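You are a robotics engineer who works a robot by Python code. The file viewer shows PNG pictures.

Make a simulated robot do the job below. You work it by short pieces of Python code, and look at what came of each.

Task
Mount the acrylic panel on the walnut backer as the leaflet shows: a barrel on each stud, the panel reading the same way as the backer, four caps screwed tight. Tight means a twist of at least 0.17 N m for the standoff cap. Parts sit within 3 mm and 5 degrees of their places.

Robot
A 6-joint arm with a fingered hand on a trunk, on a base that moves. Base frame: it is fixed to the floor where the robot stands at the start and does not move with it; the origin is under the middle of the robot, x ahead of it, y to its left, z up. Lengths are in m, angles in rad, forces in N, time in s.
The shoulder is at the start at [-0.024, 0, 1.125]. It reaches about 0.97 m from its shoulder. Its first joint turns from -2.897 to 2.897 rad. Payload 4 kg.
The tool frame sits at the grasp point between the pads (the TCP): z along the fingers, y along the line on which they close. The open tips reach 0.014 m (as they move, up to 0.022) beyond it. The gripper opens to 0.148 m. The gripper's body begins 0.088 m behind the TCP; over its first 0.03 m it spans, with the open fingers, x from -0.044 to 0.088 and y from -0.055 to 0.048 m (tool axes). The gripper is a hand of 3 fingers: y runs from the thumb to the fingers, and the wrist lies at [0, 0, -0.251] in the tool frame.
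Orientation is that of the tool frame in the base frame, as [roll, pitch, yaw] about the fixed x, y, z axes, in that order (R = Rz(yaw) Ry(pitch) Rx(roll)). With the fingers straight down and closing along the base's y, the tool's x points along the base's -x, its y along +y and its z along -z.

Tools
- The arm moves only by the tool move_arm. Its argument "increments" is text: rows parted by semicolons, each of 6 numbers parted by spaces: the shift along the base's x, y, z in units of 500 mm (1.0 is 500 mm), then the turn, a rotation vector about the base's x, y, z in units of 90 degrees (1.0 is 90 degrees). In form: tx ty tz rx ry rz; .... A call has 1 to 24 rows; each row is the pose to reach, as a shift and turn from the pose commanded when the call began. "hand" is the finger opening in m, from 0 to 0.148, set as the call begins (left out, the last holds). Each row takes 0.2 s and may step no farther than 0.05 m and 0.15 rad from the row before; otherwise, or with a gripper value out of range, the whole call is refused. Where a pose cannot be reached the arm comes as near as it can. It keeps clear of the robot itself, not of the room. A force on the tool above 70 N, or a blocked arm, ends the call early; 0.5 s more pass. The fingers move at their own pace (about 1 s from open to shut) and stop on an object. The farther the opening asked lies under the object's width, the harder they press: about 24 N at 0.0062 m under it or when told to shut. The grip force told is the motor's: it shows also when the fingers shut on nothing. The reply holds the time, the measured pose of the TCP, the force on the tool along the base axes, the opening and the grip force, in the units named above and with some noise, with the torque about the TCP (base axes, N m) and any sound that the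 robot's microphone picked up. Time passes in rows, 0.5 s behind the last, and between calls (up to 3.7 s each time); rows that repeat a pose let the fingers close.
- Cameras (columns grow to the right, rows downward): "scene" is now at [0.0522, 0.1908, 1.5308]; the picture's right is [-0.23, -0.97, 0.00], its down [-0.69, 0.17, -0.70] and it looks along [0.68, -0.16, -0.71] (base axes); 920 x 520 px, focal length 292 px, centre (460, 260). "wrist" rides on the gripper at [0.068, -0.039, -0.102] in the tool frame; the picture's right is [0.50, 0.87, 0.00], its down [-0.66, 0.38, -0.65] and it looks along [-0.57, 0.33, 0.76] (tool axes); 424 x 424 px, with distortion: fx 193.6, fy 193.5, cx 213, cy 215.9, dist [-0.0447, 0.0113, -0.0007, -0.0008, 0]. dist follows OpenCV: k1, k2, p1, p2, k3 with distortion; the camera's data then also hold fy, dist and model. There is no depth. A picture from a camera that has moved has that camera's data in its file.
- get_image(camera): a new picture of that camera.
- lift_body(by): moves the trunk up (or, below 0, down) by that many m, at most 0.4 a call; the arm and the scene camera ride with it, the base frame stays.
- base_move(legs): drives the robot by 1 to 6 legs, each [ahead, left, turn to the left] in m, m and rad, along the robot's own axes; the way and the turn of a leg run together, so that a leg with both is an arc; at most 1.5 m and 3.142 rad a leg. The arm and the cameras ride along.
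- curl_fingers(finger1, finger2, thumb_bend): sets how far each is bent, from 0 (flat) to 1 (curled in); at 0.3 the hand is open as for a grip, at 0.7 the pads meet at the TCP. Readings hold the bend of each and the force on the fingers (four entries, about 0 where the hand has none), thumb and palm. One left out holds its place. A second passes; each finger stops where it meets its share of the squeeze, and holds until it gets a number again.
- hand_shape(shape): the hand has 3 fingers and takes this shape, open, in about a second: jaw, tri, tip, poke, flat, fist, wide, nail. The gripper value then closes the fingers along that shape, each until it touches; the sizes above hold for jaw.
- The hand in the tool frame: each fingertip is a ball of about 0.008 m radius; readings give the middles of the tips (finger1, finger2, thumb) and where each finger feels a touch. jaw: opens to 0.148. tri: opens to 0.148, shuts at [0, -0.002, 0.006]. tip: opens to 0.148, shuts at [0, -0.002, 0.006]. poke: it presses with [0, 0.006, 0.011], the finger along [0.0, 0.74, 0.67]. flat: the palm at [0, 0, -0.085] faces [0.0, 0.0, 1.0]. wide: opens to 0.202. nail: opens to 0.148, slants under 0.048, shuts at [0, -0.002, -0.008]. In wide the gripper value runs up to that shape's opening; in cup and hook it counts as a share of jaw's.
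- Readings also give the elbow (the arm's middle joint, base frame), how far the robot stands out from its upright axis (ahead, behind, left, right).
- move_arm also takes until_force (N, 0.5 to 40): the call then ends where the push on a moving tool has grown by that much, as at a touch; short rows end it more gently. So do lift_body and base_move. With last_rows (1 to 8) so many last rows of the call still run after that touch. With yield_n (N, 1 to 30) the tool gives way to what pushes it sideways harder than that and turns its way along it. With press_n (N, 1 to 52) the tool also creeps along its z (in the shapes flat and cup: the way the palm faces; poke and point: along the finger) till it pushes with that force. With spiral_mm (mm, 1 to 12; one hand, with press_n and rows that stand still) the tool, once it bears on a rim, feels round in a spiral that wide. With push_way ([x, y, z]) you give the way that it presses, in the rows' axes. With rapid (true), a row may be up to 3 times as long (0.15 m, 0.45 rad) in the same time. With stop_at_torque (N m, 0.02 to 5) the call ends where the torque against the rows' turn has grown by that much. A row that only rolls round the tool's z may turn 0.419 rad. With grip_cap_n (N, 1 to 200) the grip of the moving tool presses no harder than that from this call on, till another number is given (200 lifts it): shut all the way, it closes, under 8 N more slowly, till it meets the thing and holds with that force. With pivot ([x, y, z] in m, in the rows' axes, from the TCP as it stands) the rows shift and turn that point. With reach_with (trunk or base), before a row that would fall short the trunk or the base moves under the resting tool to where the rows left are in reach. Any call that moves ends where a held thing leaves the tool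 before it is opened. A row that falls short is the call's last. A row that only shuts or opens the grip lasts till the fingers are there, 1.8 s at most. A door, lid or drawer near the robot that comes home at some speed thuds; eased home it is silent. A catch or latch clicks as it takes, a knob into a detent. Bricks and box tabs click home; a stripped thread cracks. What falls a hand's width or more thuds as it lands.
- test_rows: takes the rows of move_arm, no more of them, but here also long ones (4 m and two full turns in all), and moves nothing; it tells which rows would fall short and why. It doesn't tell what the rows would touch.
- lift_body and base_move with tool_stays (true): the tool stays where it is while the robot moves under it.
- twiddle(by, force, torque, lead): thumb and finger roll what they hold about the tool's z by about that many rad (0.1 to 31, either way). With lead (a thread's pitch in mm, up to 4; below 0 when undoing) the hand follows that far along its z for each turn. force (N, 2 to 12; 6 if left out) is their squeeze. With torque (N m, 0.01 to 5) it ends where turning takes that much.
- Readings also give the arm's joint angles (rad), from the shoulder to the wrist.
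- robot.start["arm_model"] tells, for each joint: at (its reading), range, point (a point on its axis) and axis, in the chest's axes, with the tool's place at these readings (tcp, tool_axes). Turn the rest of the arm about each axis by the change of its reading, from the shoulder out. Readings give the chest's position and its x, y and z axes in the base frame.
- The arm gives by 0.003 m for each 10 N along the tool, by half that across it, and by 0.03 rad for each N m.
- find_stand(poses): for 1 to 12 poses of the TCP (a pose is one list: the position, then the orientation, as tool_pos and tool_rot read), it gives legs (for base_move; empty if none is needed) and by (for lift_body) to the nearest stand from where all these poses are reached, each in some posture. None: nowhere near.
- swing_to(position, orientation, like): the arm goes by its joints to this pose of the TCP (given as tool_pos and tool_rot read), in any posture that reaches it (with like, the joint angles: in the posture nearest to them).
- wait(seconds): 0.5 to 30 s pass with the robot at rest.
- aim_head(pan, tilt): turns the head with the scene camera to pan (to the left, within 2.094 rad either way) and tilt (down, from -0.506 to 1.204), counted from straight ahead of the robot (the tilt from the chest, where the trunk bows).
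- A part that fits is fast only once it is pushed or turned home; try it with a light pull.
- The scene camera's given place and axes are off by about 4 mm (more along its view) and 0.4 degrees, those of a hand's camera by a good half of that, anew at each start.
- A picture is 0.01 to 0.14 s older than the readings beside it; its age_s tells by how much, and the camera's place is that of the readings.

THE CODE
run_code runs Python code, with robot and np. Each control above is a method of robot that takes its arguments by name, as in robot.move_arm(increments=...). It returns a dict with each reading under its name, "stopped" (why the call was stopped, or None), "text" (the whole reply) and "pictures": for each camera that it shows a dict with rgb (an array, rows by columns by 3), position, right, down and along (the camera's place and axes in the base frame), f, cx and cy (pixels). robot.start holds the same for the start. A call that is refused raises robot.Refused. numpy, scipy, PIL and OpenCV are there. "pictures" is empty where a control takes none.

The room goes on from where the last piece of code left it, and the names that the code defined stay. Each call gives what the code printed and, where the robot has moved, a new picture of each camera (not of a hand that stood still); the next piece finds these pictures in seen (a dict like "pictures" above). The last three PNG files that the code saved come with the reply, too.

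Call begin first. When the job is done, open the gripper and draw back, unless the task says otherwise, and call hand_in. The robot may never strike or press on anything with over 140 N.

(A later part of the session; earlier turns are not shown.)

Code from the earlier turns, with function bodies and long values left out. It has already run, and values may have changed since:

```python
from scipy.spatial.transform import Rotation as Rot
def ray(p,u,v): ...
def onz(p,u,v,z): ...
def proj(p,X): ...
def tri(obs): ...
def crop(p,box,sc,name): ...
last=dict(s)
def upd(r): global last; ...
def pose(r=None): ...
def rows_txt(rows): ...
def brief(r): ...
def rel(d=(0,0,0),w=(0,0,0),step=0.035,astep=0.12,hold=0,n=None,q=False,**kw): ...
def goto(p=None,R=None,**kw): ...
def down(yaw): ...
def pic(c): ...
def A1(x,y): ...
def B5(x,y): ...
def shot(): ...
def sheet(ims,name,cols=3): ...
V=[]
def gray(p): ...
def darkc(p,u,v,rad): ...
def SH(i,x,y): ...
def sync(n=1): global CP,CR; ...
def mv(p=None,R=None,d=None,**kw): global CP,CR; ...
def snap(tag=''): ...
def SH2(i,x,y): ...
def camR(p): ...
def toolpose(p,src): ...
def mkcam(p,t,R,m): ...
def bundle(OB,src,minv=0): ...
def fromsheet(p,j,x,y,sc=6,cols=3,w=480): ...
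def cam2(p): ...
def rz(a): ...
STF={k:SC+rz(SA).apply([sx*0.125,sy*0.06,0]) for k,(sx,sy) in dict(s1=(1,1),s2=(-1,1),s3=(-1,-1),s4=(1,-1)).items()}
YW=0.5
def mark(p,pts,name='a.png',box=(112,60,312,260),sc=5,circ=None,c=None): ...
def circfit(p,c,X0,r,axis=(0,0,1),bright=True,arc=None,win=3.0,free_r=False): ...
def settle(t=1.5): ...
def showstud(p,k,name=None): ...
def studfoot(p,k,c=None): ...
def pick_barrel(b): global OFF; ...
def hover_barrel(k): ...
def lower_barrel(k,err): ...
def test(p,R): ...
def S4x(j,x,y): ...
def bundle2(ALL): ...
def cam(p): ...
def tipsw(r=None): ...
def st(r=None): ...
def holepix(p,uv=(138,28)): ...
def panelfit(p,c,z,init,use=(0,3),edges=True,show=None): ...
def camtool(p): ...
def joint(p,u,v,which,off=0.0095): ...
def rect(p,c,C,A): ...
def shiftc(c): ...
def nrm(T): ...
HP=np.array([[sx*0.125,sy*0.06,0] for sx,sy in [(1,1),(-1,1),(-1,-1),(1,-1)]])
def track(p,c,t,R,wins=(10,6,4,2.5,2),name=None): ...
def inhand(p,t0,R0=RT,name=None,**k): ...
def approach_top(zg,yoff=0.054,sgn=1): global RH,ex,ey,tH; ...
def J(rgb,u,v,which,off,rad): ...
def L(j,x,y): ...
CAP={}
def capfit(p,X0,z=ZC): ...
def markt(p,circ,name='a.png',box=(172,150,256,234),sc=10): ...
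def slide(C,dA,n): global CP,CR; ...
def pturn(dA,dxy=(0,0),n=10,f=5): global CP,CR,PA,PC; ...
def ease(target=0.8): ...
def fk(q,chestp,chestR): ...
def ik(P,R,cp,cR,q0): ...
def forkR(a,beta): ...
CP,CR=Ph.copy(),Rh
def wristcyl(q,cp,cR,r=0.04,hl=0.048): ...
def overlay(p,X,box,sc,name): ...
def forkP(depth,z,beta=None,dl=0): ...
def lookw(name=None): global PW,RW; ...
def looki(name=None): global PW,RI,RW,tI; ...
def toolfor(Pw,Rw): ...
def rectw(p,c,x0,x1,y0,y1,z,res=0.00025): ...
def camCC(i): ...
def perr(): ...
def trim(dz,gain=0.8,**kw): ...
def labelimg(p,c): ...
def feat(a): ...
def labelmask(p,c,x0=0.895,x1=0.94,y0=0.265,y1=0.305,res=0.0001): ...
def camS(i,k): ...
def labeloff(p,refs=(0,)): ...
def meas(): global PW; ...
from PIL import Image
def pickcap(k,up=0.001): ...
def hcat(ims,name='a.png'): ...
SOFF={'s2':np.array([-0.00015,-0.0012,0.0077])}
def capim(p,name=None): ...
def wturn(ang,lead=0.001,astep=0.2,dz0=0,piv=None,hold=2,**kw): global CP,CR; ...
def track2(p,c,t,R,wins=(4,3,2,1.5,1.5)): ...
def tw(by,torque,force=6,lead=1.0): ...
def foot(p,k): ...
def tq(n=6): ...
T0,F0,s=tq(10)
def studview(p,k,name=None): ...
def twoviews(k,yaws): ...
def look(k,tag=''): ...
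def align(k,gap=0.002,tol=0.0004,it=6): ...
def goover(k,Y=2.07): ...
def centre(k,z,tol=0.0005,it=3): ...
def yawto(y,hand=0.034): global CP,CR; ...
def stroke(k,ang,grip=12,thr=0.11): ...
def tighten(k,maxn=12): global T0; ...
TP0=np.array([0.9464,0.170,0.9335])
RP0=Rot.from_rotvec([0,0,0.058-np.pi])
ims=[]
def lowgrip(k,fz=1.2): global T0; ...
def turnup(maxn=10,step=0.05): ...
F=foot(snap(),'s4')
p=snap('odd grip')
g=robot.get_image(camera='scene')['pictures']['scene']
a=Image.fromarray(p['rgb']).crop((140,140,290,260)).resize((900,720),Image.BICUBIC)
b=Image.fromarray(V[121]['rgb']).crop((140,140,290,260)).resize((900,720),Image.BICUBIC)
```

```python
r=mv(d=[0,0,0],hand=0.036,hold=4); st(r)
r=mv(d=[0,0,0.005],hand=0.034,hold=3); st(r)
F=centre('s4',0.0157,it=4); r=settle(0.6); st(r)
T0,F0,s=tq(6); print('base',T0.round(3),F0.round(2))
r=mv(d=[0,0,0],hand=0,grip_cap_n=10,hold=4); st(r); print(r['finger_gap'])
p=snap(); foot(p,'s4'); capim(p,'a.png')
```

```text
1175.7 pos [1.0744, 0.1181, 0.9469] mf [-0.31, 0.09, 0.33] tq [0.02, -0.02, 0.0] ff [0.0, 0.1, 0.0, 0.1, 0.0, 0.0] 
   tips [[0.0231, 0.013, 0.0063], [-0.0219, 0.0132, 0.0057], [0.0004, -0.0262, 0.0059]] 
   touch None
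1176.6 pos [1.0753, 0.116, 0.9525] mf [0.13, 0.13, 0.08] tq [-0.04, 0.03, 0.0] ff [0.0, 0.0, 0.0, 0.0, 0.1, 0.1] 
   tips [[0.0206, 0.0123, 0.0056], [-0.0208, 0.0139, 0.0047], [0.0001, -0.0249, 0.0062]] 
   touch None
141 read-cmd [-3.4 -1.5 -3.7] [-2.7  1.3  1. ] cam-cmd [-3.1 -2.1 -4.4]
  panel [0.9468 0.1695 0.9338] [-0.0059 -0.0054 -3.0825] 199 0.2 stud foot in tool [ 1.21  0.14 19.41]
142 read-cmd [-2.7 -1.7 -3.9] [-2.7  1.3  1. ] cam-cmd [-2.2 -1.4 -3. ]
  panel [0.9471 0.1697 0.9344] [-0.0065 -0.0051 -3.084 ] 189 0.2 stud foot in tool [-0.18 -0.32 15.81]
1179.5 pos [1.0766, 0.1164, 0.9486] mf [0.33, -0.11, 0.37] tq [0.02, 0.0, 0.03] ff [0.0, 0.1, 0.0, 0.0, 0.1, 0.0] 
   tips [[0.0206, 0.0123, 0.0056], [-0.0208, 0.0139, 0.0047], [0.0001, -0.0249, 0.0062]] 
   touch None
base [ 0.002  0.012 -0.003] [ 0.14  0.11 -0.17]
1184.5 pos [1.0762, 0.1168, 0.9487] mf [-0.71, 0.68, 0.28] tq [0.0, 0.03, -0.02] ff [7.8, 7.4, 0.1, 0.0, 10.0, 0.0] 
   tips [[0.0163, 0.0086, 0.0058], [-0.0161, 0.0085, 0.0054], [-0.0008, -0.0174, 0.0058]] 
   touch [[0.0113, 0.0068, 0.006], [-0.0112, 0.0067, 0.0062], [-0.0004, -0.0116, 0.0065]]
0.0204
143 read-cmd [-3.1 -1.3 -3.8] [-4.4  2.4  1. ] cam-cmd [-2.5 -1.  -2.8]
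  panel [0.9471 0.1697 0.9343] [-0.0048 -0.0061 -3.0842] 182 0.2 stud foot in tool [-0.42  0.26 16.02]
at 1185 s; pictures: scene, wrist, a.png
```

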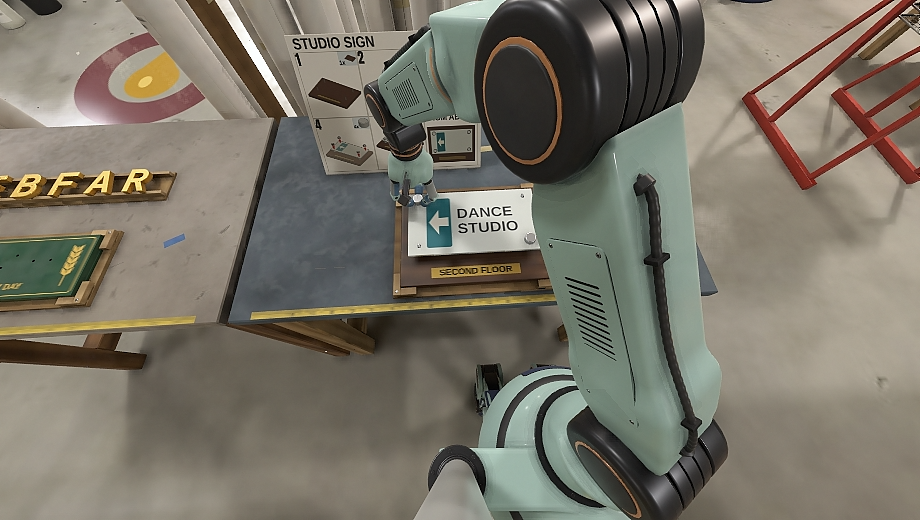

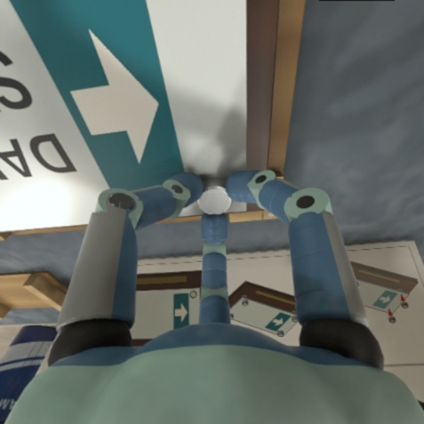

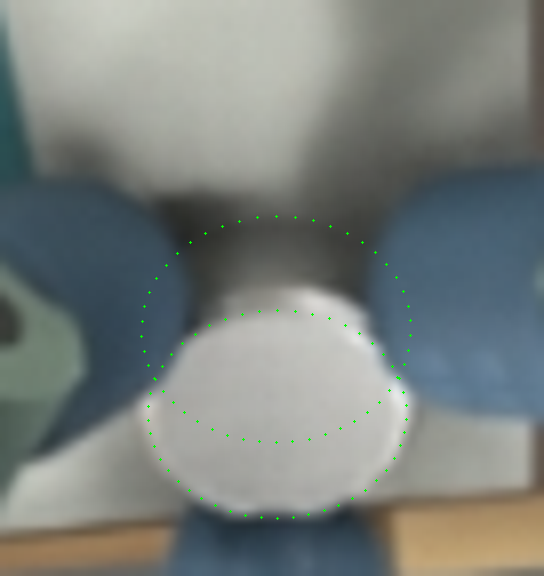

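```python
r=mv(d=[0,0,-0.0009],hold=2); r=settle(0.6); st(r)
r=mv(d=[0,0,0],hand=0,grip_cap_n=200,hold=4); r=settle(1); st(r); print(r['finger_gap'],r['gripper_force'])
if r['finger_gap']>0.0185: turnup()
```

```text
1186.3 pos [1.0755, 0.1177, 0.9485] mf [-0.33, 0.86, 1.84] tq [-0.01, 0.01, -0.04] ff [8.3, 8.5, 0.0, 0.0, 9.5, 0.1] 
   tips [[0.0163, 0.0086, 0.0058], [-0.0161, 0.0085, 0.0054], [-0.0008, -0.0174, 0.0058]] 
   touch [[0.0107, 0.0068, 0.0061], [-0.0116, 0.0075, 0.0053], [-0.0016, -0.0123, 0.0063]]
1188.4 pos [1.0755, 0.118, 0.9483] mf [-0.56, 1.31, 1.43] tq [0.01, 0.08, 0.02] ff [20.4, 22.2, 0.0, 0.0, 22.2, 0.0] 
   tips [[0.0145, 0.0077, 0.0048], [-0.0154, 0.0093, 0.0052], [0.0009, -0.0163, 0.0046]] 
   touch [[0.0103, 0.0066, 0.0047], [-0.0117, 0.0075, 0.0047], [-0.0012, -0.0119, 0.0055]]
0.0213 24.2
1189.0 [1.0755, 0.1179, 0.9482] [3.141, 0.003, 0.948] F [-0.6, 0.2, 0.6] None tq [0.02, 0.05, 0.03] ff [21.5, 21.4, 0.0, 0.0, 21.7, 0.0] ["joints allow a turn about the tool's z of: [3.316, -2.618]"]
0    tq [-0.022  0.043  0.066] [0.05 0.22 0.03] 0.0213 [0.0049, 0.004, 0.0055]
1191.7 [1.0754, 0.1169, 0.9474] [-3.14, 0.005, 0.902] F [-0.9, -0.5, -0.7] None tq [-0.01, 0.03, 0.1] ff [23.2, 21.0, 0.1, 0.0, 21.8, 0.1] ["joints allow a turn about the tool's z of: [3.142, -2.618]"]
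1    tq [-0.007  0.011  0.133] [-0.07 -0.6  -0.1 ] 0.0213 [0.005, 0.0046, 0.0045]
1194.4 [1.0756, 0.1168, 0.9475] [-3.141, 0.005, 0.856] F [0.5, -0.2, 0.2] None tq [0.03, 0.02, 0.13] ff [22.7, 19.8, 0.0, 0.1, 21.9, 0.1] ["joints allow a turn about the tool's z of: [3.142, -2.793]"]
2    tq [0.023 0.001 0.131] [ 0.02  0.24 -0.02] 0.0213 [0.0052, 0.004, 0.0053]
1197.3 [1.0754, 0.1167, 0.9476] [3.136, -0.002, 0.805] F [-0.2, -0.1, 0.0] None tq [0.0, 0.05, 0.14] ff [23.5, 19.3, 0.0, 0.0, 22.4, 0.1] ["joints allow a turn about the tool's z of: [3.142, -2.793]"]
3    tq [0.013 0.026 0.138] [-0.95  0.03  0.07] 0.0213 [0.0043, 0.0039, 0.0059]
1199.8 [1.0757, 0.1168, 0.9477] [3.138, 0.0, 0.754] F [-2.8, -1.8, 0.3] None tq [-0.02, 0.06, 0.14] ff [22.2, 20.6, 0.1, 0.0, 21.7, 0.0] ["joints allow a turn about the tool's z of: [2.967, -2.793]"]
4    tq [0.021 0.026 0.168] [-2.83 -1.92 -0.12] 0.0212 [0.0044, 0.0052, 0.0053]
1202.5 [1.0757, 0.1168, 0.9477] [3.141, 0.0, 0.7] F [-0.7, -0.2, 0.0] None tq [0.02, 0.06, 0.17] ff [23.0, 20.0, 0.0, 0.1, 20.9, 0.1] ["joints allow a turn about the tool's z of: [2.967, -2.967]"]
5    tq [0.033 0.011 0.156] [-0.65  0.32 -0.08] 0.0212 [0.005, 0.0047, 0.0051]
1204.9 [1.0756, 0.117, 0.9477] [3.14, 0.002, 0.657] F [-0.5, -0.5, 0.2] None tq [0.01, 0.01, 0.15] ff [23.4, 20.6, 0.0, 0.0, 20.1, 0.0] ["joints allow a turn about the tool's z of: [2.967, -2.967]"]
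6    tq [-0.009  0.018  0.168] [-0.25 -2.13  0.13] 0.021 [0.0053, 0.0054, 0.0043]
1207.4 [1.0757, 0.117, 0.9477] [-3.137, 0.006, 0.607] F [-1.6, -0.8, 0.2] None tq [0.01, 0.03, 0.17] ff [22.9, 20.7, 0.1, 0.0, 21.2, 0.0] ["joints allow a turn about the tool's z of: [2.967, -2.967]"]
7    tq [0.011 0.033 0.176] [-2.76 -0.82 -0.13] 0.021 [0.0048, 0.0048, 0.0043]
1209.9 [1.0758, 0.117, 0.9477] [-3.138, -0.002, 0.559] F [-2.9, -0.2, -0.4] None tq [0.03, 0.01, 0.17] ff [22.4, 21.0, 0.1, 0.0, 21.6, 0.0] ["joints allow a turn about the tool's z of: [2.793, -2.967]"]
8    tq [-0.004  0.023  0.178] [-2.89 -0.59  0.08] 0.021 [0.0051, 0.005, 0.005]
1212.6 [1.0758, 0.1169, 0.9478] [-3.141, 0.003, 0.506] F [-1.3, 0.0, 0.0] None tq [0.02, 0.02, 0.18] ff [23.0, 19.7, 0.0, 0.0, 21.6, 0.0] ["joints allow a turn about the tool's z of: [2.793, -3.142]"]
9    tq [0.018 0.011 0.191] [-0.14  0.67 -0.08] 0.021 [0.0046, 0.0051, 0.0038]
FINAL [ 0.015 -0.004  0.177] [-0.3   0.82  0.02]
1218.7 pos [1.0757, 0.1169, 0.9478] mf [-0.15, 1.36, 0.21] tq [0.04, 0.02, 0.16] ff [23.2, 19.5, 0.0, 0.0, 21.8, 0.1] 
   tips [[0.0145, 0.0085, 0.0052], [-0.0152, 0.0086, 0.0046], [0.0009, -0.0163, 0.0046]] 
   touch [[0.0106, 0.0062, 0.005], [-0.0108, 0.007, 0.0053], [-0.0001, -0.0121, 0.005]]
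at 1219 s; pictures: scene, wrist
```

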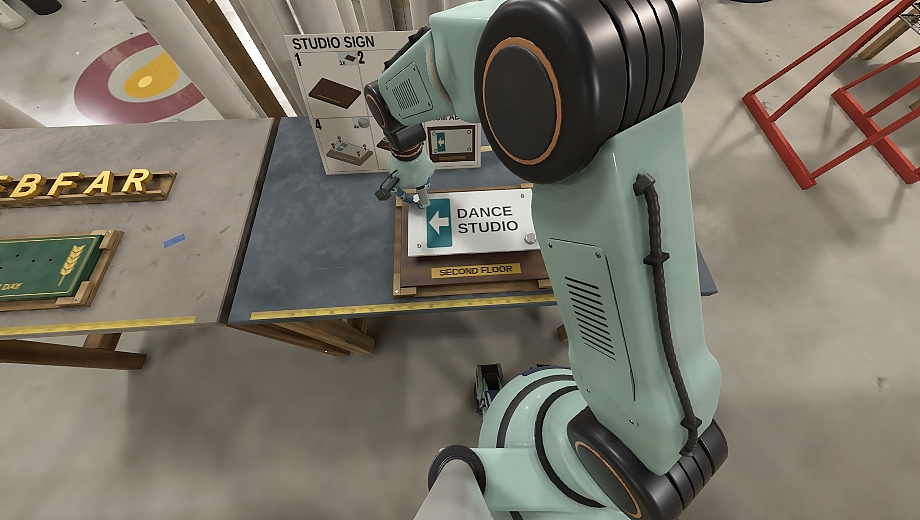

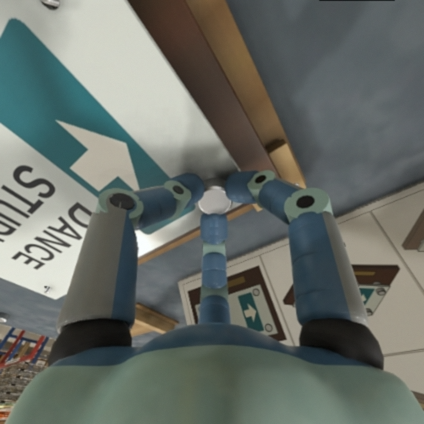

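```python
def turnup(target=0.218,maxn=10,step=0.08):
    hist=[]
    for i in range(maxn):
        r=wturn(step,lead=0,piv=np.zeros(3),hold=1)
        T,Fo,s=tq(5); hist.append((T-T0)[2]); print(i,'   tq',(T-T0).round(3),Fo.round(2),last['finger_gap'],[round(x[2],4) if x else None for x in (last.get('touch') or [])])
        if hist[-1]>0.25 or Fo[2]>5.5 or last['finger_gap']<0.018 or np.linalg.norm(Fo[:2])>8: break
        if len(hist)>=2 and np.mean(hist[-2:])>target: break
    T,Fo,s=tq(10); print('FINAL',(T-T0).round(3),Fo.round(2)); st()
turnup(maxn=6)
```

```text
1219.4 [1.0759, 0.1171, 0.9478] [-3.141, -0.003, 0.421] F [0.5, 0.9, 0.2] None tq [0.02, 0.06, 0.16] ff [22.4, 20.4, 0.1, 0.0, 20.9, 0.0] ["joints allow a turn about the tool's z of: [2.793, -3.142]"]
0    tq [0.002 0.016 0.131] [0.15 1.2  0.14] 0.0209 [0.0057, 0.0043, 0.0043]
1222.5 [1.0771, 0.1177, 0.9484] [-3.14, -0.002, 0.346] F [0.2, 1.6, 0.7] None tq [0.01, -0.03, 0.21] ff [21.4, 21.6, 0.0, 0.0, 20.0, 0.0] ["joints allow a turn about the tool's z of: [2.618, -3.316]"]
1    tq [-0.008  0.022  0.183] [ 0.7   1.24 -0.08] 0.021 [0.0053, 0.0047, 0.0049]
1225.6 [1.0773, 0.1177, 0.9484] [-3.139, -0.001, 0.267] F [2.2, -0.2, -0.8] None tq [0.05, 0.01, 0.22] ff [21.4, 23.0, 0.0, 0.0, 20.0, 0.0] ["joints allow a turn about the tool's z of: [2.618, -3.316]"]
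2    tq [ 0.014 -0.008  0.221] [2.39 0.25 0.04] 0.021 [0.0051, 0.0047, 0.0045]
1228.7 [1.0773, 0.1176, 0.9484] [-3.14, 0.002, 0.186] F [2.4, 0.4, -0.1] None tq [-0.01, 0.02, 0.24] ff [21.8, 22.8, 0.0, 0.0, 20.1, 0.0] ["joints allow a turn about the tool's z of: [2.443, -3.491]"]
3    tq [0.002 0.004 0.229] [ 2.52  0.17 -0.15] 0.021 [0.0051, 0.0051, 0.0054]
FINAL [0.008 0.002 0.238] [ 2.54  0.05 -0.02]
1236.3 pos [1.0771, 0.1175, 0.9484] mf [2.87, 0.38, 0.22] tq [-0.02, 0.01, 0.23] ff [21.4, 22.9, 0.0, 0.0, 19.8, 0.1] 
   tips [[0.0145, 0.0085, 0.0053], [-0.0148, 0.0096, 0.0046], [0.0009, -0.0163, 0.0046]] 
   touch [[0.0102, 0.0076, 0.0052], [-0.0113, 0.007, 0.0053], [-0.0014, -0.0126, 0.005]]
at 1236 s; pictures: scene, wrist
```

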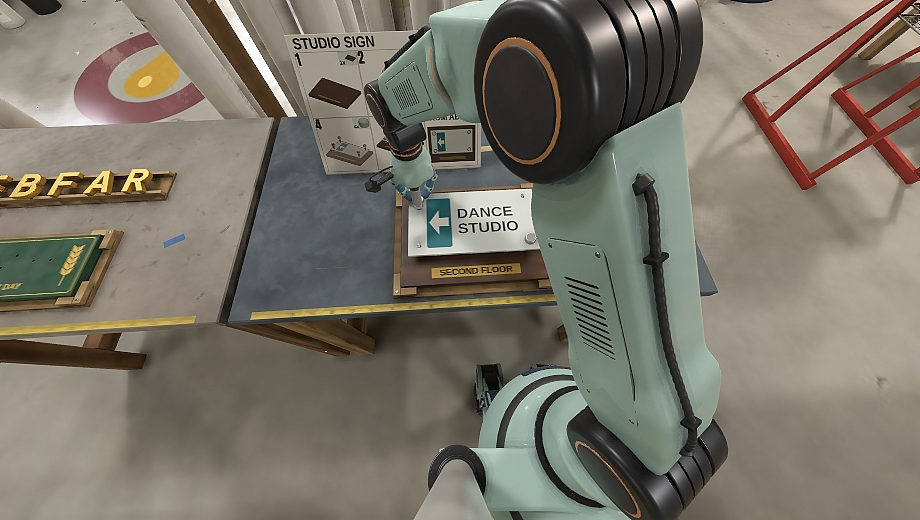

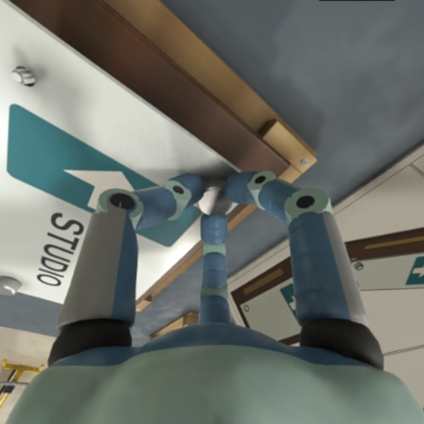

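```python
def release(k):
    r=mv(d=[0,0,0],hand=0.036,hold=4); 
    mv(d=[0,0,0.03],step=0.008); settle(0.5); p=snap('cap done'); foot(p,k); Image.fromarray(p['rgb']).crop((130,60,300,230)).resize((850,850),Image.BICUBIC).save('b.png')
    mv(p=[CP[0],CP[1],1.0]); sync()
    mv(R=down(CR.as_euler('xyz')[2]))
def tocap(k):
    X=CAP[k]
    mv(p=[X[0],X[1],1.0],R=down(YW),hand=0.036); mv(p=[X[0],X[1],0.935]); settle(2)
    p=snap(k); X,rr,e=capfit(p,CAP[k]); print(X,rr,e); mark(p,[X],circ=[(X,rr)],box=(152,110,272,230),sc=6); return X
release('s4'); X=tocap('c2')
```

```text
144 read-cmd [-4.6 -0.5 -3. ] [ 4.3  1.8 -2. ] cam-cmd [-2.2 -2.8 -2.9]
  panel [0.9457 0.1702 0.9327] [ 6.000e-04 -2.000e-03 -3.085e+00] 220 0.1 stud foot in tool [-6.50e-01  4.00e-02  4.61e+01]
145 read-cmd [-0.9  1.1 -3.3] [-4.  -4.4 -6. ] cam-cmd [ 1.1  2.1 -1.9]
[0.47902399 0.29129121 0.8895    ] 0.012445141032855843 0.00011447066615320311
at 1250 s; pictures: scene, wrist, b.png, a.png
```

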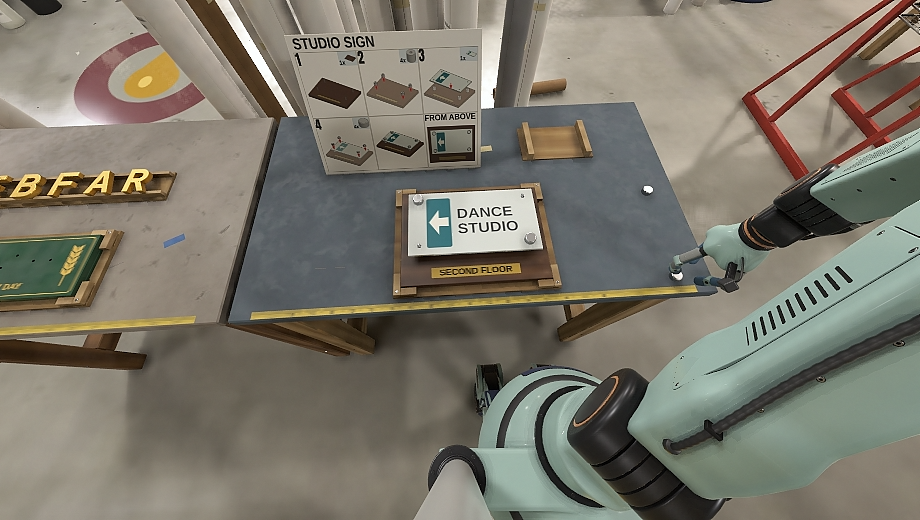

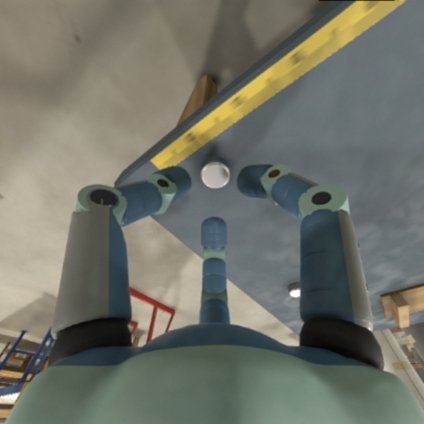

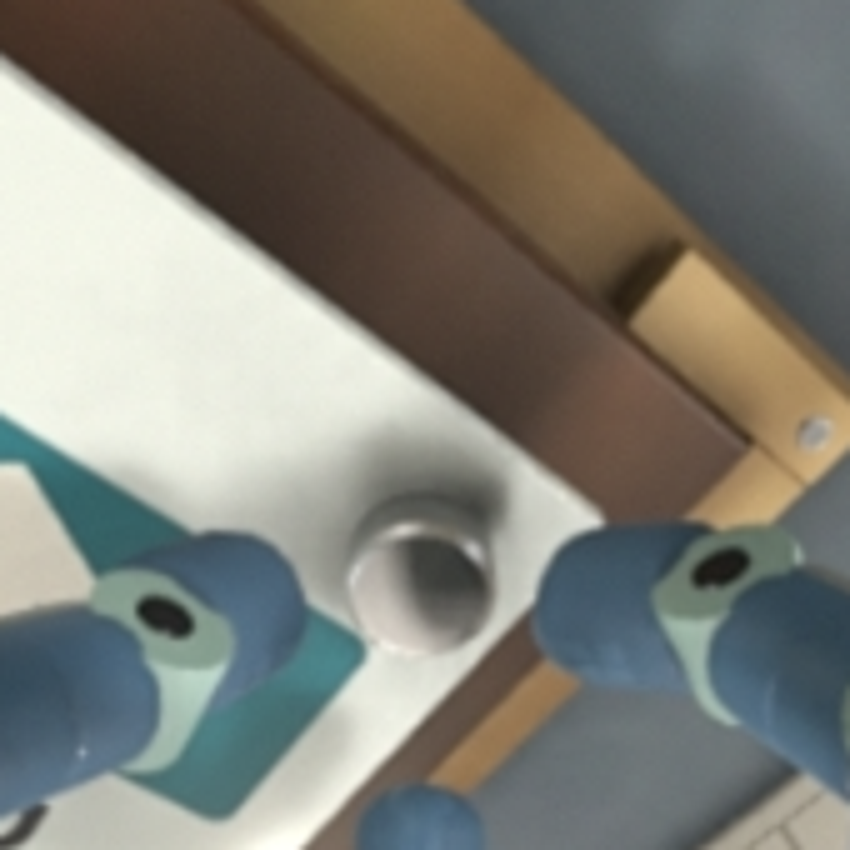

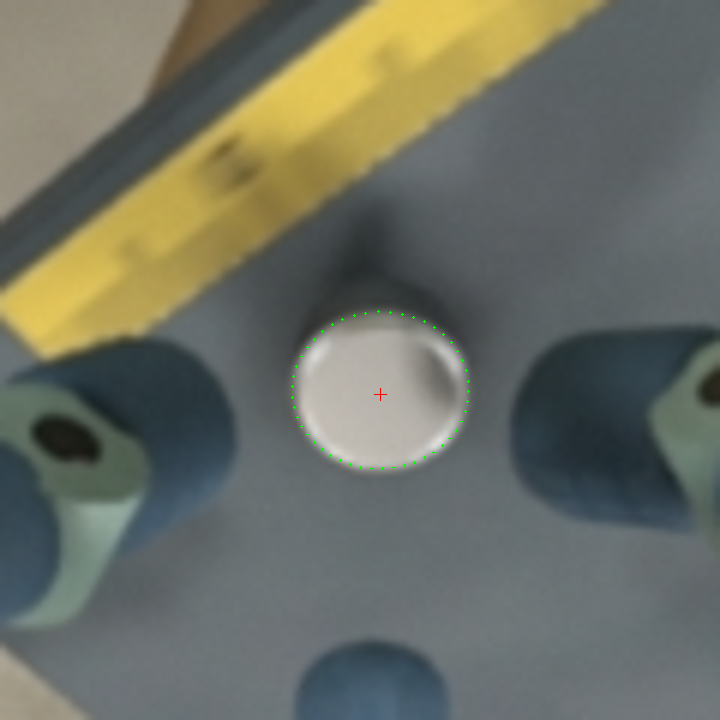

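```python
def pickcap(k):
    X=CAP[k]; sync(2)
    mv(p=[X[0],X[1],0.908],step=0.01); settle(1)
    p=snap(k); X,rr,e=capfit(p,X); t,R=toolpose(p,'avg'); print('cap',X,rr,e,'tool',t)
    assert abs(rr-0.0122)<0.001 and np.linalg.norm(X[:2]-t[:2])<0.004
    CAP[k]=X
    mv(d=[X[0]-t[0],X[1]-t[1],0.8975-t[2]],step=0.003,hold=1); r=settle(0.6)
    for i in range(6):
        p=snap(); t,R=toolpose(p,'avg'); r=last
        if r['mean force'][2]>0.8 or max(r['finger forces'])>0.3: mv(d=[0,0,0.0007],hold=1); print('touched'); break
        if t[2]<0.8960: break
        mv(d=[0,0,-0.0008],hold=1)
    st()
    r=mv(d=[0,0,0],hand=0,grip_cap_n=8,hold=5); st(r); print(r['finger_gap'])
    assert r['finger_gap']>0.019
    r=mv(d=[0,0,0.024],step=0.008,hold=2); st(r)
    assert min(np.array(last['finger forces'])[[0,1,4]])>2
CAP['c2']=X
pickcap('c2')
mv(p=[CP[0],CP[1],1.0],step=0.02)
ims=twoviews('s1',(0.5,2.07)); hcat([ims[0],ims[2],ims[1],ims[3]]); st()
```

```text
146 read-cmd [1.6 0.2 2.2] [ 1.  -1.8  8. ] cam-cmd [1.1 1.9 1.8]
cap [0.47754243 0.29017806 0.8895    ] 0.011872987402323256 0.00014529287726888947 tool [0.48078698 0.29201267 0.90989219]
147 read-cmd [ 2.  -0.9  2.2] [ 1.  -1.8  8. ] cam-cmd [ 2.8 -0.5  2. ]
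148 read-cmd [ 2.  -0.9  3. ] [ 1.  -1.8  8. ] cam-cmd [ 2.8 -0.5  2.8]
149 read-cmd [-0.1 -0.1  2.5] [ 1.  -1.8  8. ] cam-cmd [2.  0.2 3.1]
150 read-cmd [2.1 2.5 2.1] [ 1.  -1.8  8. ] cam-cmd [1.8 0.8 2.2]
1258.9 pos [0.4779, 0.292, 0.8953] mf [0.1, -0.22, -0.02] tq [0.0, -0.02, 0.02] ff [0.1, 0.2, 0.1, 0.0, 0.0, 0.0] 
   tips [[0.0227, 0.0134, 0.0053], [-0.0217, 0.0129, 0.0062], [0.0007, -0.0263, 0.0061]] 
   touch None
1260.5 pos [0.4779, 0.2921, 0.8952] mf [0.01, 0.12, 0.84] tq [0.02, -0.02, 0.01] ff [8.0, 7.0, 0.1, 0.0, 7.8, 0.0] 
   tips [[0.0168, 0.0102, 0.0058], [-0.0134, 0.0078, 0.0054], [-0.0007, -0.0172, 0.0055]] 
   touch [[0.0124, 0.0068, 0.0064], [-0.0093, 0.006, 0.0058], [-0.0004, -0.0114, 0.0061]]
0.0191
1261.6 pos [0.4791, 0.2885, 0.9207] mf [0.81, 0.24, -0.35] tq [0.01, 0.01, 0.03] ff [7.8, 7.0, 0.0, 0.0, 7.6, 0.1] 
   tips [[0.0168, 0.0102, 0.0058], [-0.0134, 0.0078, 0.0054], [-0.0007, -0.0172, 0.0055]] 
   touch [[0.0127, 0.0064, 0.0061], [-0.0088, 0.0056, 0.0057], [-0.0003, -0.0119, 0.0062]]
151 read-cmd [2.2 0.7 3.9] [-2.4  3.2  3. ] cam-cmd [ 1.8 -0.5  5. ]
s1 panel [0.947  0.1706 0.9344] 0.0577 416 0.1 hole [1.0684 0.2377 0.9344] lat [ 0.83 -0.55  0.  ]
152 read-cmd [1.9 0.3 1.9] [-2.5  0.4  7. ] cam-cmd [1.6 0.1 3.1]
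s1 panel [0.9466 0.171  0.9337] 0.061 271 0.11 hole [1.0677 0.2385 0.9338] lat [0.5  0.87 0.  ]
1275.7 pos [1.089, 0.2244, 0.9739] mf [0.1, 0.05, -0.11] tq [-0.03, -0.02, 0.01] ff [8.0, 6.9, 0.0, 0.0, 6.8, 0.0] 
   tips [[0.0165, 0.0102, 0.0058], [-0.014, 0.0074, 0.0067], [-0.0001, -0.0178, 0.0058]] 
   touch [[0.0109, 0.0077, 0.0055], [-0.0082, 0.0055, 0.0064], [-0.0002, -0.012, 0.0063]]
at 1276 s; pictures: scene, wrist, a.png
```

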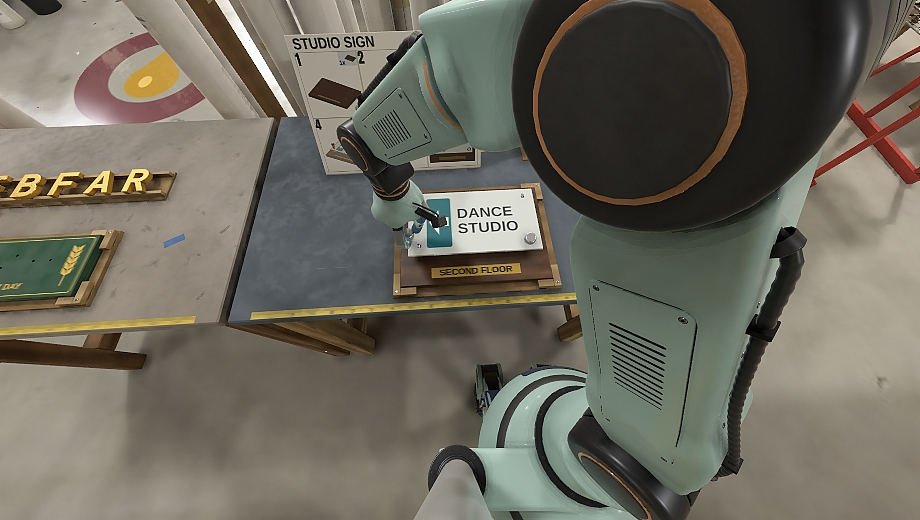

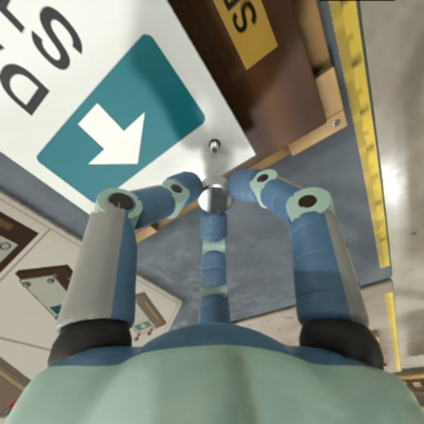

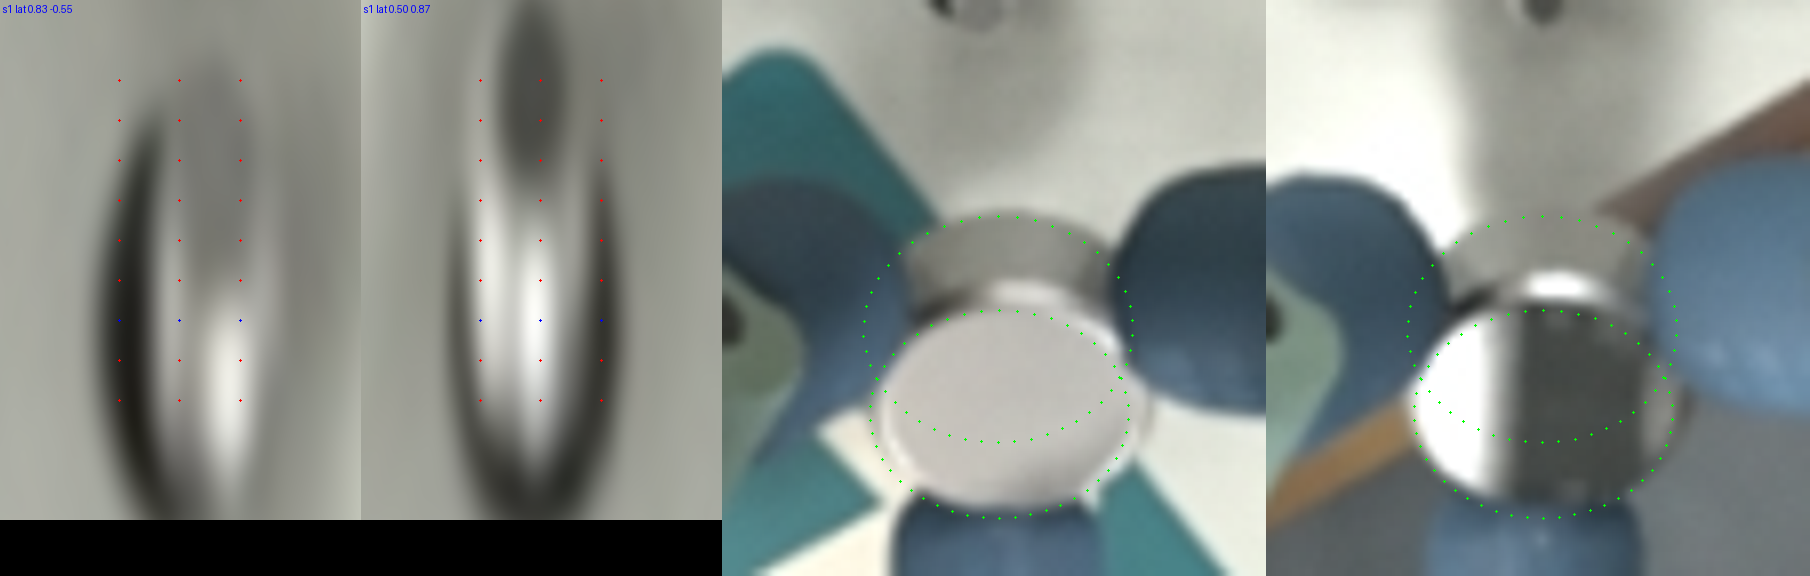

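```python
SOFF['s1']=np.array([0.0012,-0.0012,0.0075])
CT=np.array([0.0010,0.0005,0.0150])
def seton(k):
    sync(2); mv(R=down(2.07))
    err=goover(k)
    assert np.linalg.norm(err[:2])<0.0007
    im0=capim(V[-1])
    r=mv(d=[0,0,-0.0055],step=0.0005,until_force=2.0); r=settle(0.6); st(r)
    err,p,H=look(k)
    for i in range(4):
        if abs(last['mean force'][2])>1.2 or err[2]>0.0042: break
        mv(d=[0,0,-0.0006],hold=1); settle(0.5); err,p,H=look(k); print(last['mean force'])
    st(); hcat([im0,capim(V[-1])]); return err
err=seton('s1')
```

```text
153 read-cmd [-0.4  0.5  1.3] [-3.9  0.8 -2. ] cam-cmd [1.3 0.4 1.7]
  stud-cap mm [ 0.48  0.87 -5.18] panel [0.9469 0.1707 0.9338] [ 9.0000e-04 -1.9000e-03 -3.0828e+00] 215 0.11
154 read-cmd [-0.7 -1.1  1.6] [-3.9  0.8 -2. ] cam-cmd [ 1.2 -1.1  1.5]
  stud-cap mm [ 0.34  0.97 -2.24] panel [0.9469 0.17   0.9337] [ 1.800e-03 -2.200e-03 -3.083e+00] 205 0.1
155 read-cmd [-0.7 -0.5  0.7] [-3.9  0.8 -2. ] cam-cmd [ 0.3 -0.8  1.5]
  stud-cap mm [ 0.28  0.01 -2.05] panel [0.9467 0.1703 0.933 ] [ 9.0000e-04 -1.4000e-03 -3.0831e+00] 197 0.11
{'t': 1286.7, 'tool_pos': [1.068, 0.2347, 0.9524], 'tool_rot': [-3.139, 0.003, 2.068], 'wrist_force': [-1.3, 0.3, -1.5], 'wrist_torque': [-0.02, 0.03, -0.02], 'finger_gap': 0.0203, 'gripper_force': 7.6, 'stopped': "stopped in row 10: the force on the tool changed by as much as was asked; the commanded pose now lies on the row's line, as far along as the tool got"}
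   ['touch: [[0.0121, 0.0073, 0.0054], [-0.0101, 0.0068, 0.0059], [-0.0003, -0.0122, 0.0062]]', "joints allow a turn about the tool's z of: [4.189, -1.745]", "stopped in row 10: the force on the tool changed by as much as was asked; the commanded pose now lies on the row's line, as far along as the tool got"]
1287.3 pos [1.068, 0.2347, 0.9524] mf [-0.34, -0.52, -1.79] tq [0.0, 0.04, 0.0] ff [7.7, 6.5, 0.1, 0.0, 7.3, 0.0] 
   tips [[0.0165, 0.0102, 0.0058], [-0.0153, 0.0088, 0.0064], [0.0002, -0.0172, 0.0061]] 
   touch [[0.0121, 0.007, 0.0066], [-0.0099, 0.0067, 0.006], [-0.0001, -0.0126, 0.0069]]
156 read-cmd [0. 0. 0.] [0. 0. 0.] cam-cmd [ 1.3  0.2 -1.7]
  stud-cap mm [-0.11  0.2   3.4 ] panel [0.9462 0.1701 0.9326] [ 1.2000e-03 -1.8000e-03 -3.0814e+00] 181 0.1
1287.8 pos [1.068, 0.2347, 0.9524] mf [-1.01, -0.61, -1.69] tq [0.0, -0.01, -0.01] ff [7.7, 6.5, 0.0, 0.1, 7.3, 0.1] 
   tips [[0.0165, 0.0102, 0.0058], [-0.0153, 0.0088, 0.0064], [0.0002, -0.0172, 0.0061]] 
   touch [[0.0118, 0.0078, 0.0071], [-0.0109, 0.0067, 0.0055], [0.0004, -0.0119, 0.0063]]
at 1288 s; pictures: scene, wrist, a.png
```

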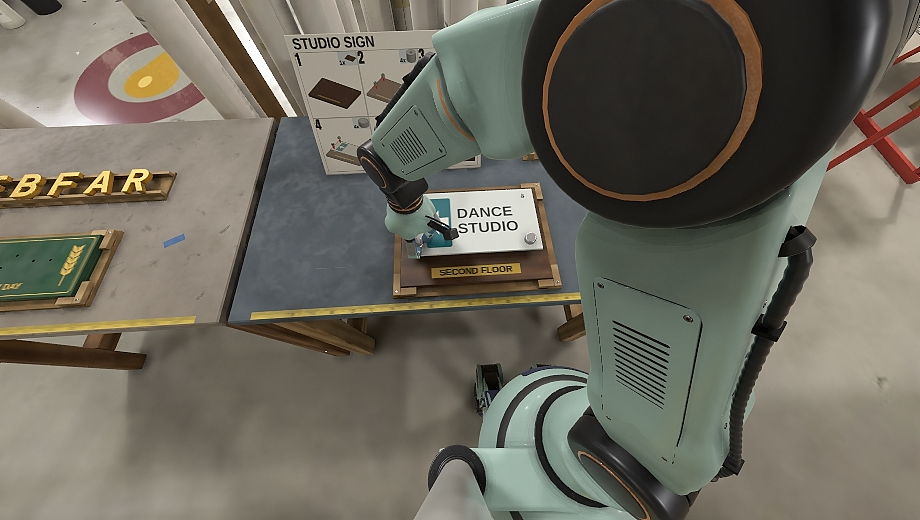

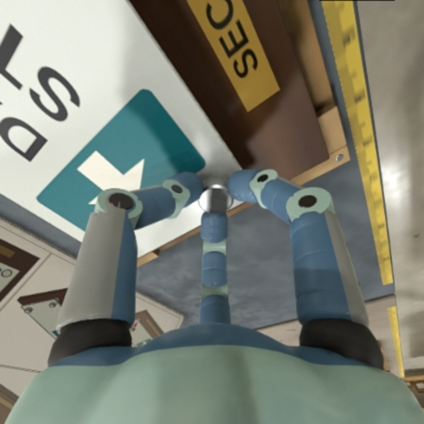

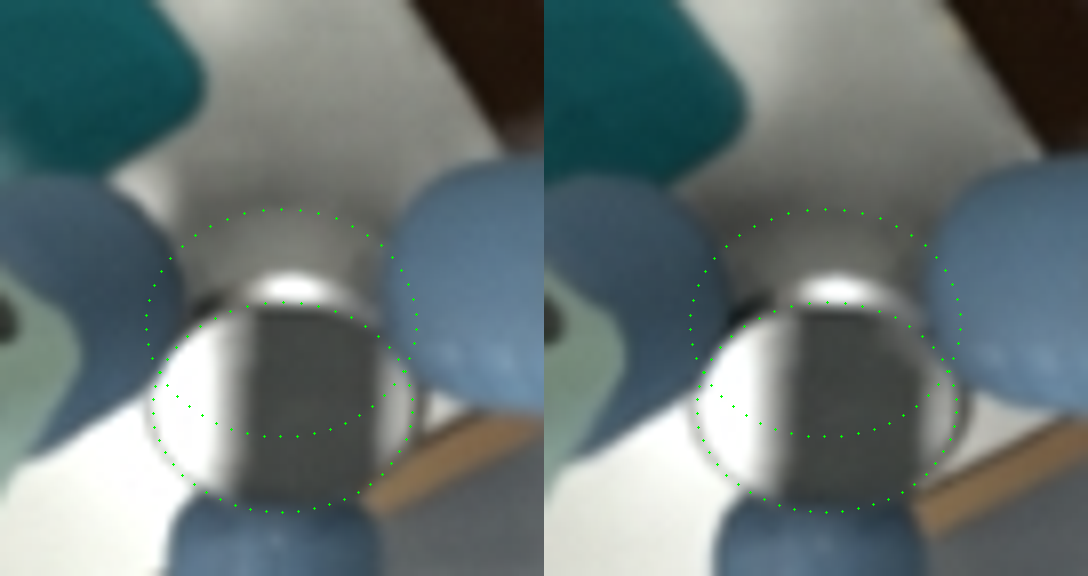

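```python
def rundown(k,first=3.3,total=26.2):
    mv(d=[0,0,-0.0006],hold=2)
    r=wturn(first,astep=0.16,stop_at_torque=0.11); done=first
    if r['stopped']: return 'early stop'
    mv(d=[0,0,0],hand=0.034,grip_cap_n=200,hold=4)
    for j in range(9):
        rem=max(0,(total-done)/(2*np.pi)*0.001)
        mv(d=[0,0,0.0008]); yawto(2.6); settle(0.4)
        F=centre(k,0.0156+rem,tol=0.0006,it=2)
        r=mv(d=[0,0,0],hand=0,grip_cap_n=11,hold=4); print(' grip',r['finger_gap'],r['finger forces'],r.get('mean force'))
        if r['finger_gap']<0.0185: return 'odd grip'
        y0=CR.as_euler('xyz')[2]
        r=wturn(3.5,piv=np.zeros(3),astep=0.16,stop_at_torque=0.10)
        dn=y0-CR.as_euler('xyz')[2]; done+=dn; T,Fo,s=tq(2); print(' turned',round(done,2),'tq',(T-T0).round(3),Fo.round(2),last['finger_gap'])
        mv(d=[0,0,0],hand=0.034,grip_cap_n=200,hold=3)
        if r['stopped']: return 'stopped at %.1f'%done
    return 'no stop'
print(rundown('s1'))
F=foot(snap(),'s1'); CT=F.copy(); capim(V[-1],'a.png')
```

```text
1293.3 [1.0685, 0.2377, 0.951] [3.139, 0.003, -1.234] F [-0.7, -0.4, 0.3] [-1.29, 0.72, -0.57] tq [0.0, 0.01, 0.0] ff [8.5, 7.8, 0.0, 0.0, 6.7, 0.0] ["joints allow a turn about the tool's z of: [0.873, -5.061]"]
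Traceback (most recent call last):
  File "code131", line 19, in <module>
    print(rundown('s1'))
          ~~~~~~~^^^^^^
  File "code131", line 9, in rundown
    mv(d=[0,0,0.0008]); yawto(2.6); settle(0.4)
                                    ~~~~~~^^^^^
  File "code22", line 3, in settle
    def settle(t=1.5): return upd(robot.wait(seconds=t))
                                  ~~~~~~~~~~^^^^^^^^^^^
Refused: 0.4 is not a number from 0.5 to 30
at 1303 s; pictures: scene, wrist
```

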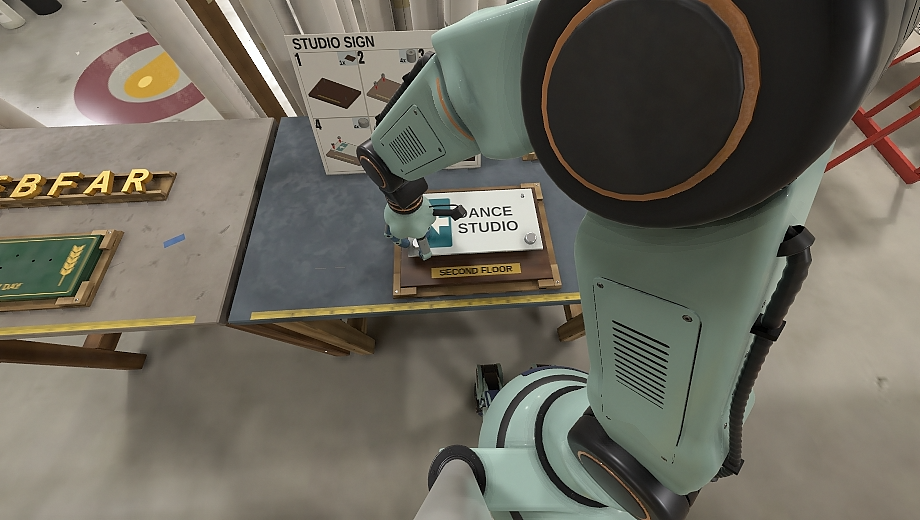

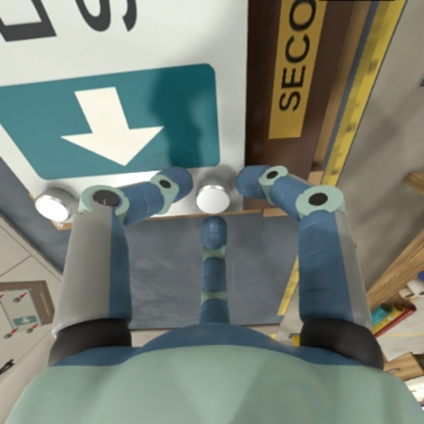

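```python
def start(k,first=3.3):
    mv(d=[0,0,-0.0006],hold=2)
    r=wturn(first,astep=0.16,stop_at_torque=0.11)
    assert not r['stopped']
    mv(d=[0,0,0],hand=0.034,grip_cap_n=200,hold=4)
def rundown(k,done=3.3,total=26.2,n=9):
    for j in range(n):
        rem=max(0,(total-done)/(2*np.pi)*0.001)
        mv(d=[0,0,0.0008]); yawto(2.6); settle(0.5)
        F=centre(k,0.0156+rem,tol=0.0006,it=2)
        r=mv(d=[0,0,0],hand=0,grip_cap_n=11,hold=4); print(' grip',r['finger_gap'],r['finger forces'],r.get('mean force'))
        if r['finger_gap']<0.0185: return 'odd grip'
        y0=CR.as_euler('xyz')[2]
        r=wturn(3.5,piv=np.zeros(3),astep=0.16,stop_at_torque=0.10)
        dn=y0-CR.as_euler('xyz')[2]; done+=dn; T,Fo,s=tq(2); print(' turned',round(done,2),'tq',(T-T0).round(3),Fo.round(2),last['finger_gap'])
        mv(d=[0,0,0],hand=0.034,grip_cap_n=200,hold=3)
        if r['stopped']: return 'stopped at %.1f'%done
    return 'no stop'
print(rundown('s1'))
F=foot(snap(),'s1'); CT=F.copy(); capim(V[-1],'a.png')
```

```text
157 read-cmd [-0.6 -0.8 -0.1] [7.5 3.6 3. ] cam-cmd [ 1.3 -1.8  0.8]
  panel [0.946  0.1693 0.9327] [ 0.0042  0.0035 -3.0806] 239 0.21 stud foot in tool [-0.34 -0.68 20.19]
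158 read-cmd [0.1 0.4 0.1] [7.5 3.6 3. ] cam-cmd [ 2.5 -0.7  0.6]
  panel [0.9469 0.1707 0.9328] [ 0.0041  0.0033 -3.0805] 235 0.22 stud foot in tool [ 0.21  0.22 19.16]
 grip 0.0213 [8.4, 7.9, 0.1, 0.0, 8.7, 0.1] [0.03, 0.04, -0.02]
1313.2 [1.0683, 0.2362, 0.9503] [3.141, -0.005, -0.9] F [-0.2, 0.3, 0.9] [-0.13, 0.47, 0.0] tq [-0.03, 0.03, 0.04] ff [10.1, 8.7, 0.1, 0.1, 10.1, 0.0] ["joints allow a turn about the tool's z of: [1.222, -4.712]"]
 turned 6.8 tq [0.013 0.013 0.028] [-0.29  0.14  0.1 ] 0.0219
159 read-cmd [1.3 1.2 0.3] [-0.3  2.5 -6. ] cam-cmd [1.9 0.8 0.3]
  panel [0.9471 0.1712 0.933 ] [ 5.0000e-03  1.6000e-03 -3.0813e+00] 239 0.2 stud foot in tool [2.200e-01 1.000e-02 1.952e+01]
160 read-cmd [ 1.2 -0.4  0.1] [-0.3  2.5 -6. ] cam-cmd [2.5 0.9 0.9]
  panel [0.9472 0.1706 0.9332] [ 4.0000e-03  2.8000e-03 -3.0823e+00] 237 0.29 stud foot in tool [ 0.19  0.   18.46]
 grip 0.0219 [7.0, 7.5, 0.0, 0.1, 6.8, 0.0] [0.41, 0.25, -0.02]
1332.7 [1.0672, 0.2373, 0.9506] [3.14, -0.006, -0.899] F [-1.6, -0.5, -0.4] [-1.24, -0.66, 0.01] tq [0.01, 0.01, 0.01] ff [7.6, 7.7, 0.1, 0.1, 6.0, 0.0] ["joints allow a turn about the tool's z of: [1.222, -4.712]"]
 turned 10.3 tq [-0.022  0.003  0.013] [-1.36 -0.28  0.5 ] 0.0219
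161 read-cmd [-0.2  1.   0.2] [ 6.   1.1 -2. ] cam-cmd [1.7 0.  0. ]
  panel [0.9468 0.1707 0.9332] [ 4.6000e-03  2.5000e-03 -3.0799e+00] 235 0.2 stud foot in tool [-0.43  0.1  18.36]
 grip 0.0208 [6.7, 7.2, 0.1, 0.0, 6.7, 0.0] [0.04, 0.13, 0.12]
1350.6 [1.0697, 0.2367, 0.9511] [3.137, -0.003, -0.902] F [0.5, -1.5, 0.4] [-0.06, -2.22, -0.09] tq [-0.01, 0.0, 0.02] ff [10.4, 9.7, 0.0, 0.1, 8.2, 0.0] ["joints allow a turn about the tool's z of: [1.222, -4.712]"]
 turned 13.8 tq [-0.022 -0.017  0.003] [-0.1  -2.01 -0.11] 0.0207
162 read-cmd [-0.1 -0.4 -0.1] [9.8 3.5 1. ] cam-cmd [ 1.4 -0.2  1.3]
  panel [0.946  0.1708 0.9332] [ 0.0032  0.0042 -3.0809] 234 0.21 stud foot in tool [ 0.15  0.2  18.71]
163 read-cmd [ 1.1 -1.5  0.8] [9.8 3.5 1. ] cam-cmd [ 2.2 -1.4  1. ]
  panel [0.9469 0.1699 0.9334] [ 2.6000e-03  3.6000e-03 -3.0815e+00] 231 0.29 stud foot in tool [ 0.18  0.21 17.69]
 grip 0.0204 [10.1, 9.9, 0.0, 0.0, 9.6, 0.1] [-0.05, 0.13, 0.32]
1369.4 [1.0685, 0.2371, 0.9498] [3.135, -0.003, -0.902] F [-0.8, -2.4, -0.7] [-1.72, -1.89, -0.03] tq [-0.02, -0.02, 0.01] ff [11.7, 9.8, 0.0, 0.0, 9.0, 0.0] ["joints allow a turn about the tool's z of: [1.222, -4.712]"]
 turned 17.3 tq [-0.062  0.018  0.028] [-1.08 -2.16 -0.01] 0.0208
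164 read-cmd [1.7 0.8 0.9] [5.3 3.8 2. ] cam-cmd [ 1.8 -0.2  0.7]
  panel [0.9472 0.1712 0.9326] [ 0.0034  0.0033 -3.0816] 233 0.29 stud foot in tool [-0.08 -0.09 18.7 ]
165 read-cmd [0.9 0.2 0.6] [6.2 3.3 3. ] cam-cmd [ 1.9 -0.9  1. ]
  panel [0.947  0.1703 0.9328] [ 1.6000e-03  4.6000e-03 -3.0795e+00] 228 0.22 stud foot in tool [-0.05 -0.09 16.62]
 grip 0.0208 [7.4, 7.2, 0.1, 0.0, 7.7, 0.0] [-0.05, 0.05, 0.4]
1389.7 [1.0696, 0.2358, 0.9489] [3.14, -0.006, -0.9] F [-0.6, -0.4, 0.2] [-0.23, -0.79, -0.02] tq [-0.01, -0.04, 0.02] ff [9.9, 9.9, 0.0, 0.0, 10.3, 0.1] ["joints allow a turn about the tool's z of: [1.222, -4.712]"]
 turned 20.8 tq [ 0.018 -0.007  0.018] [-0.83 -0.35  0.13] 0.0206
166 read-cmd [-0.1  0.8 -0.6] [ 6.7  4.1 -0. ] cam-cmd [1.7 1.1 0.5]
  panel [0.9464 0.1707 0.9328] [ 1.7000e-03  3.4000e-03 -3.0816e+00] 227 0.2 stud foot in tool [-0.65 -0.64 16.56]
167 read-cmd [ 2.5  1.1 -0.2] [ 6.7  4.1 -0. ] cam-cmd [1.9 0.2 1. ]
  panel [0.947  0.1707 0.9332] [ 1.7000e-03  3.0000e-03 -3.0813e+00] 226 0.21 stud foot in tool [ 0.74 -0.29 16.58]
 grip 0.0227 [10.1, 9.4, 0.0, 0.0, 9.2, 0.0] [-0.02, 0.07, 0.34]
1409.9 [1.0687, 0.2368, 0.9496] [-3.141, -0.001, -0.906] F [-2.0, 2.6, 0.2] [-2.61, 2.77, 0.04] tq [0.01, 0.02, 0.01] ff [9.4, 10.8, 0.0, 0.0, 9.3, 0.0] ["joints allow a turn about the tool's z of: [1.222, -4.712]"]
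 turned 24.3 tq [ 0.023 -0.012  0.038] [-2.96  2.16 -0.1 ] 0.0227
168 read-cmd [ 2.6  0.4 -0.1] [ 8.2  0.9 -2. ] cam-cmd [ 2.4 -1.   0.4]
  panel [0.9475 0.1705 0.9332] [ 1.2000e-03  4.2000e-03 -3.0816e+00] 230 0.21 stud foot in tool [ 0.29  0.39 16.28]
 grip 0.0211 [9.9, 10.1, 0.0, 0.1, 10.5, 0.0] [0.33, -0.45, 0.31]
stopped in row 17: the torque grew by the amount asked; the commanded pose is now the measured one
1426.7 [1.0686, 0.2364, 0.9497] [3.137, -0.005, 0.005] F [0.6, 1.0, 0.9] None tq [0.04, 0.02, 0.12] ff [9.7, 10.1, 0.0, 0.0, 10.0, 0.0] ["joints allow a turn about the tool's z of: [2.094, -3.84]"]
 turned 26.9 tq [ 0.018 -0.042  0.153] [ 0.79  1.25 -0.  ] 0.0213
stopped at 26.9
169 read-cmd [-0.5 -0.3  0.4] [ 0. -2.  2.] cam-cmd [0.5 0.5 0.3]
  panel [0.9467 0.1703 0.9338] [-2.3000e-03  1.6000e-03 -3.0839e+00] 453 0.1 stud foot in tool [ 0.47 -0.08 15.86]
at 1430 s; pictures: scene, wrist, a.png
```

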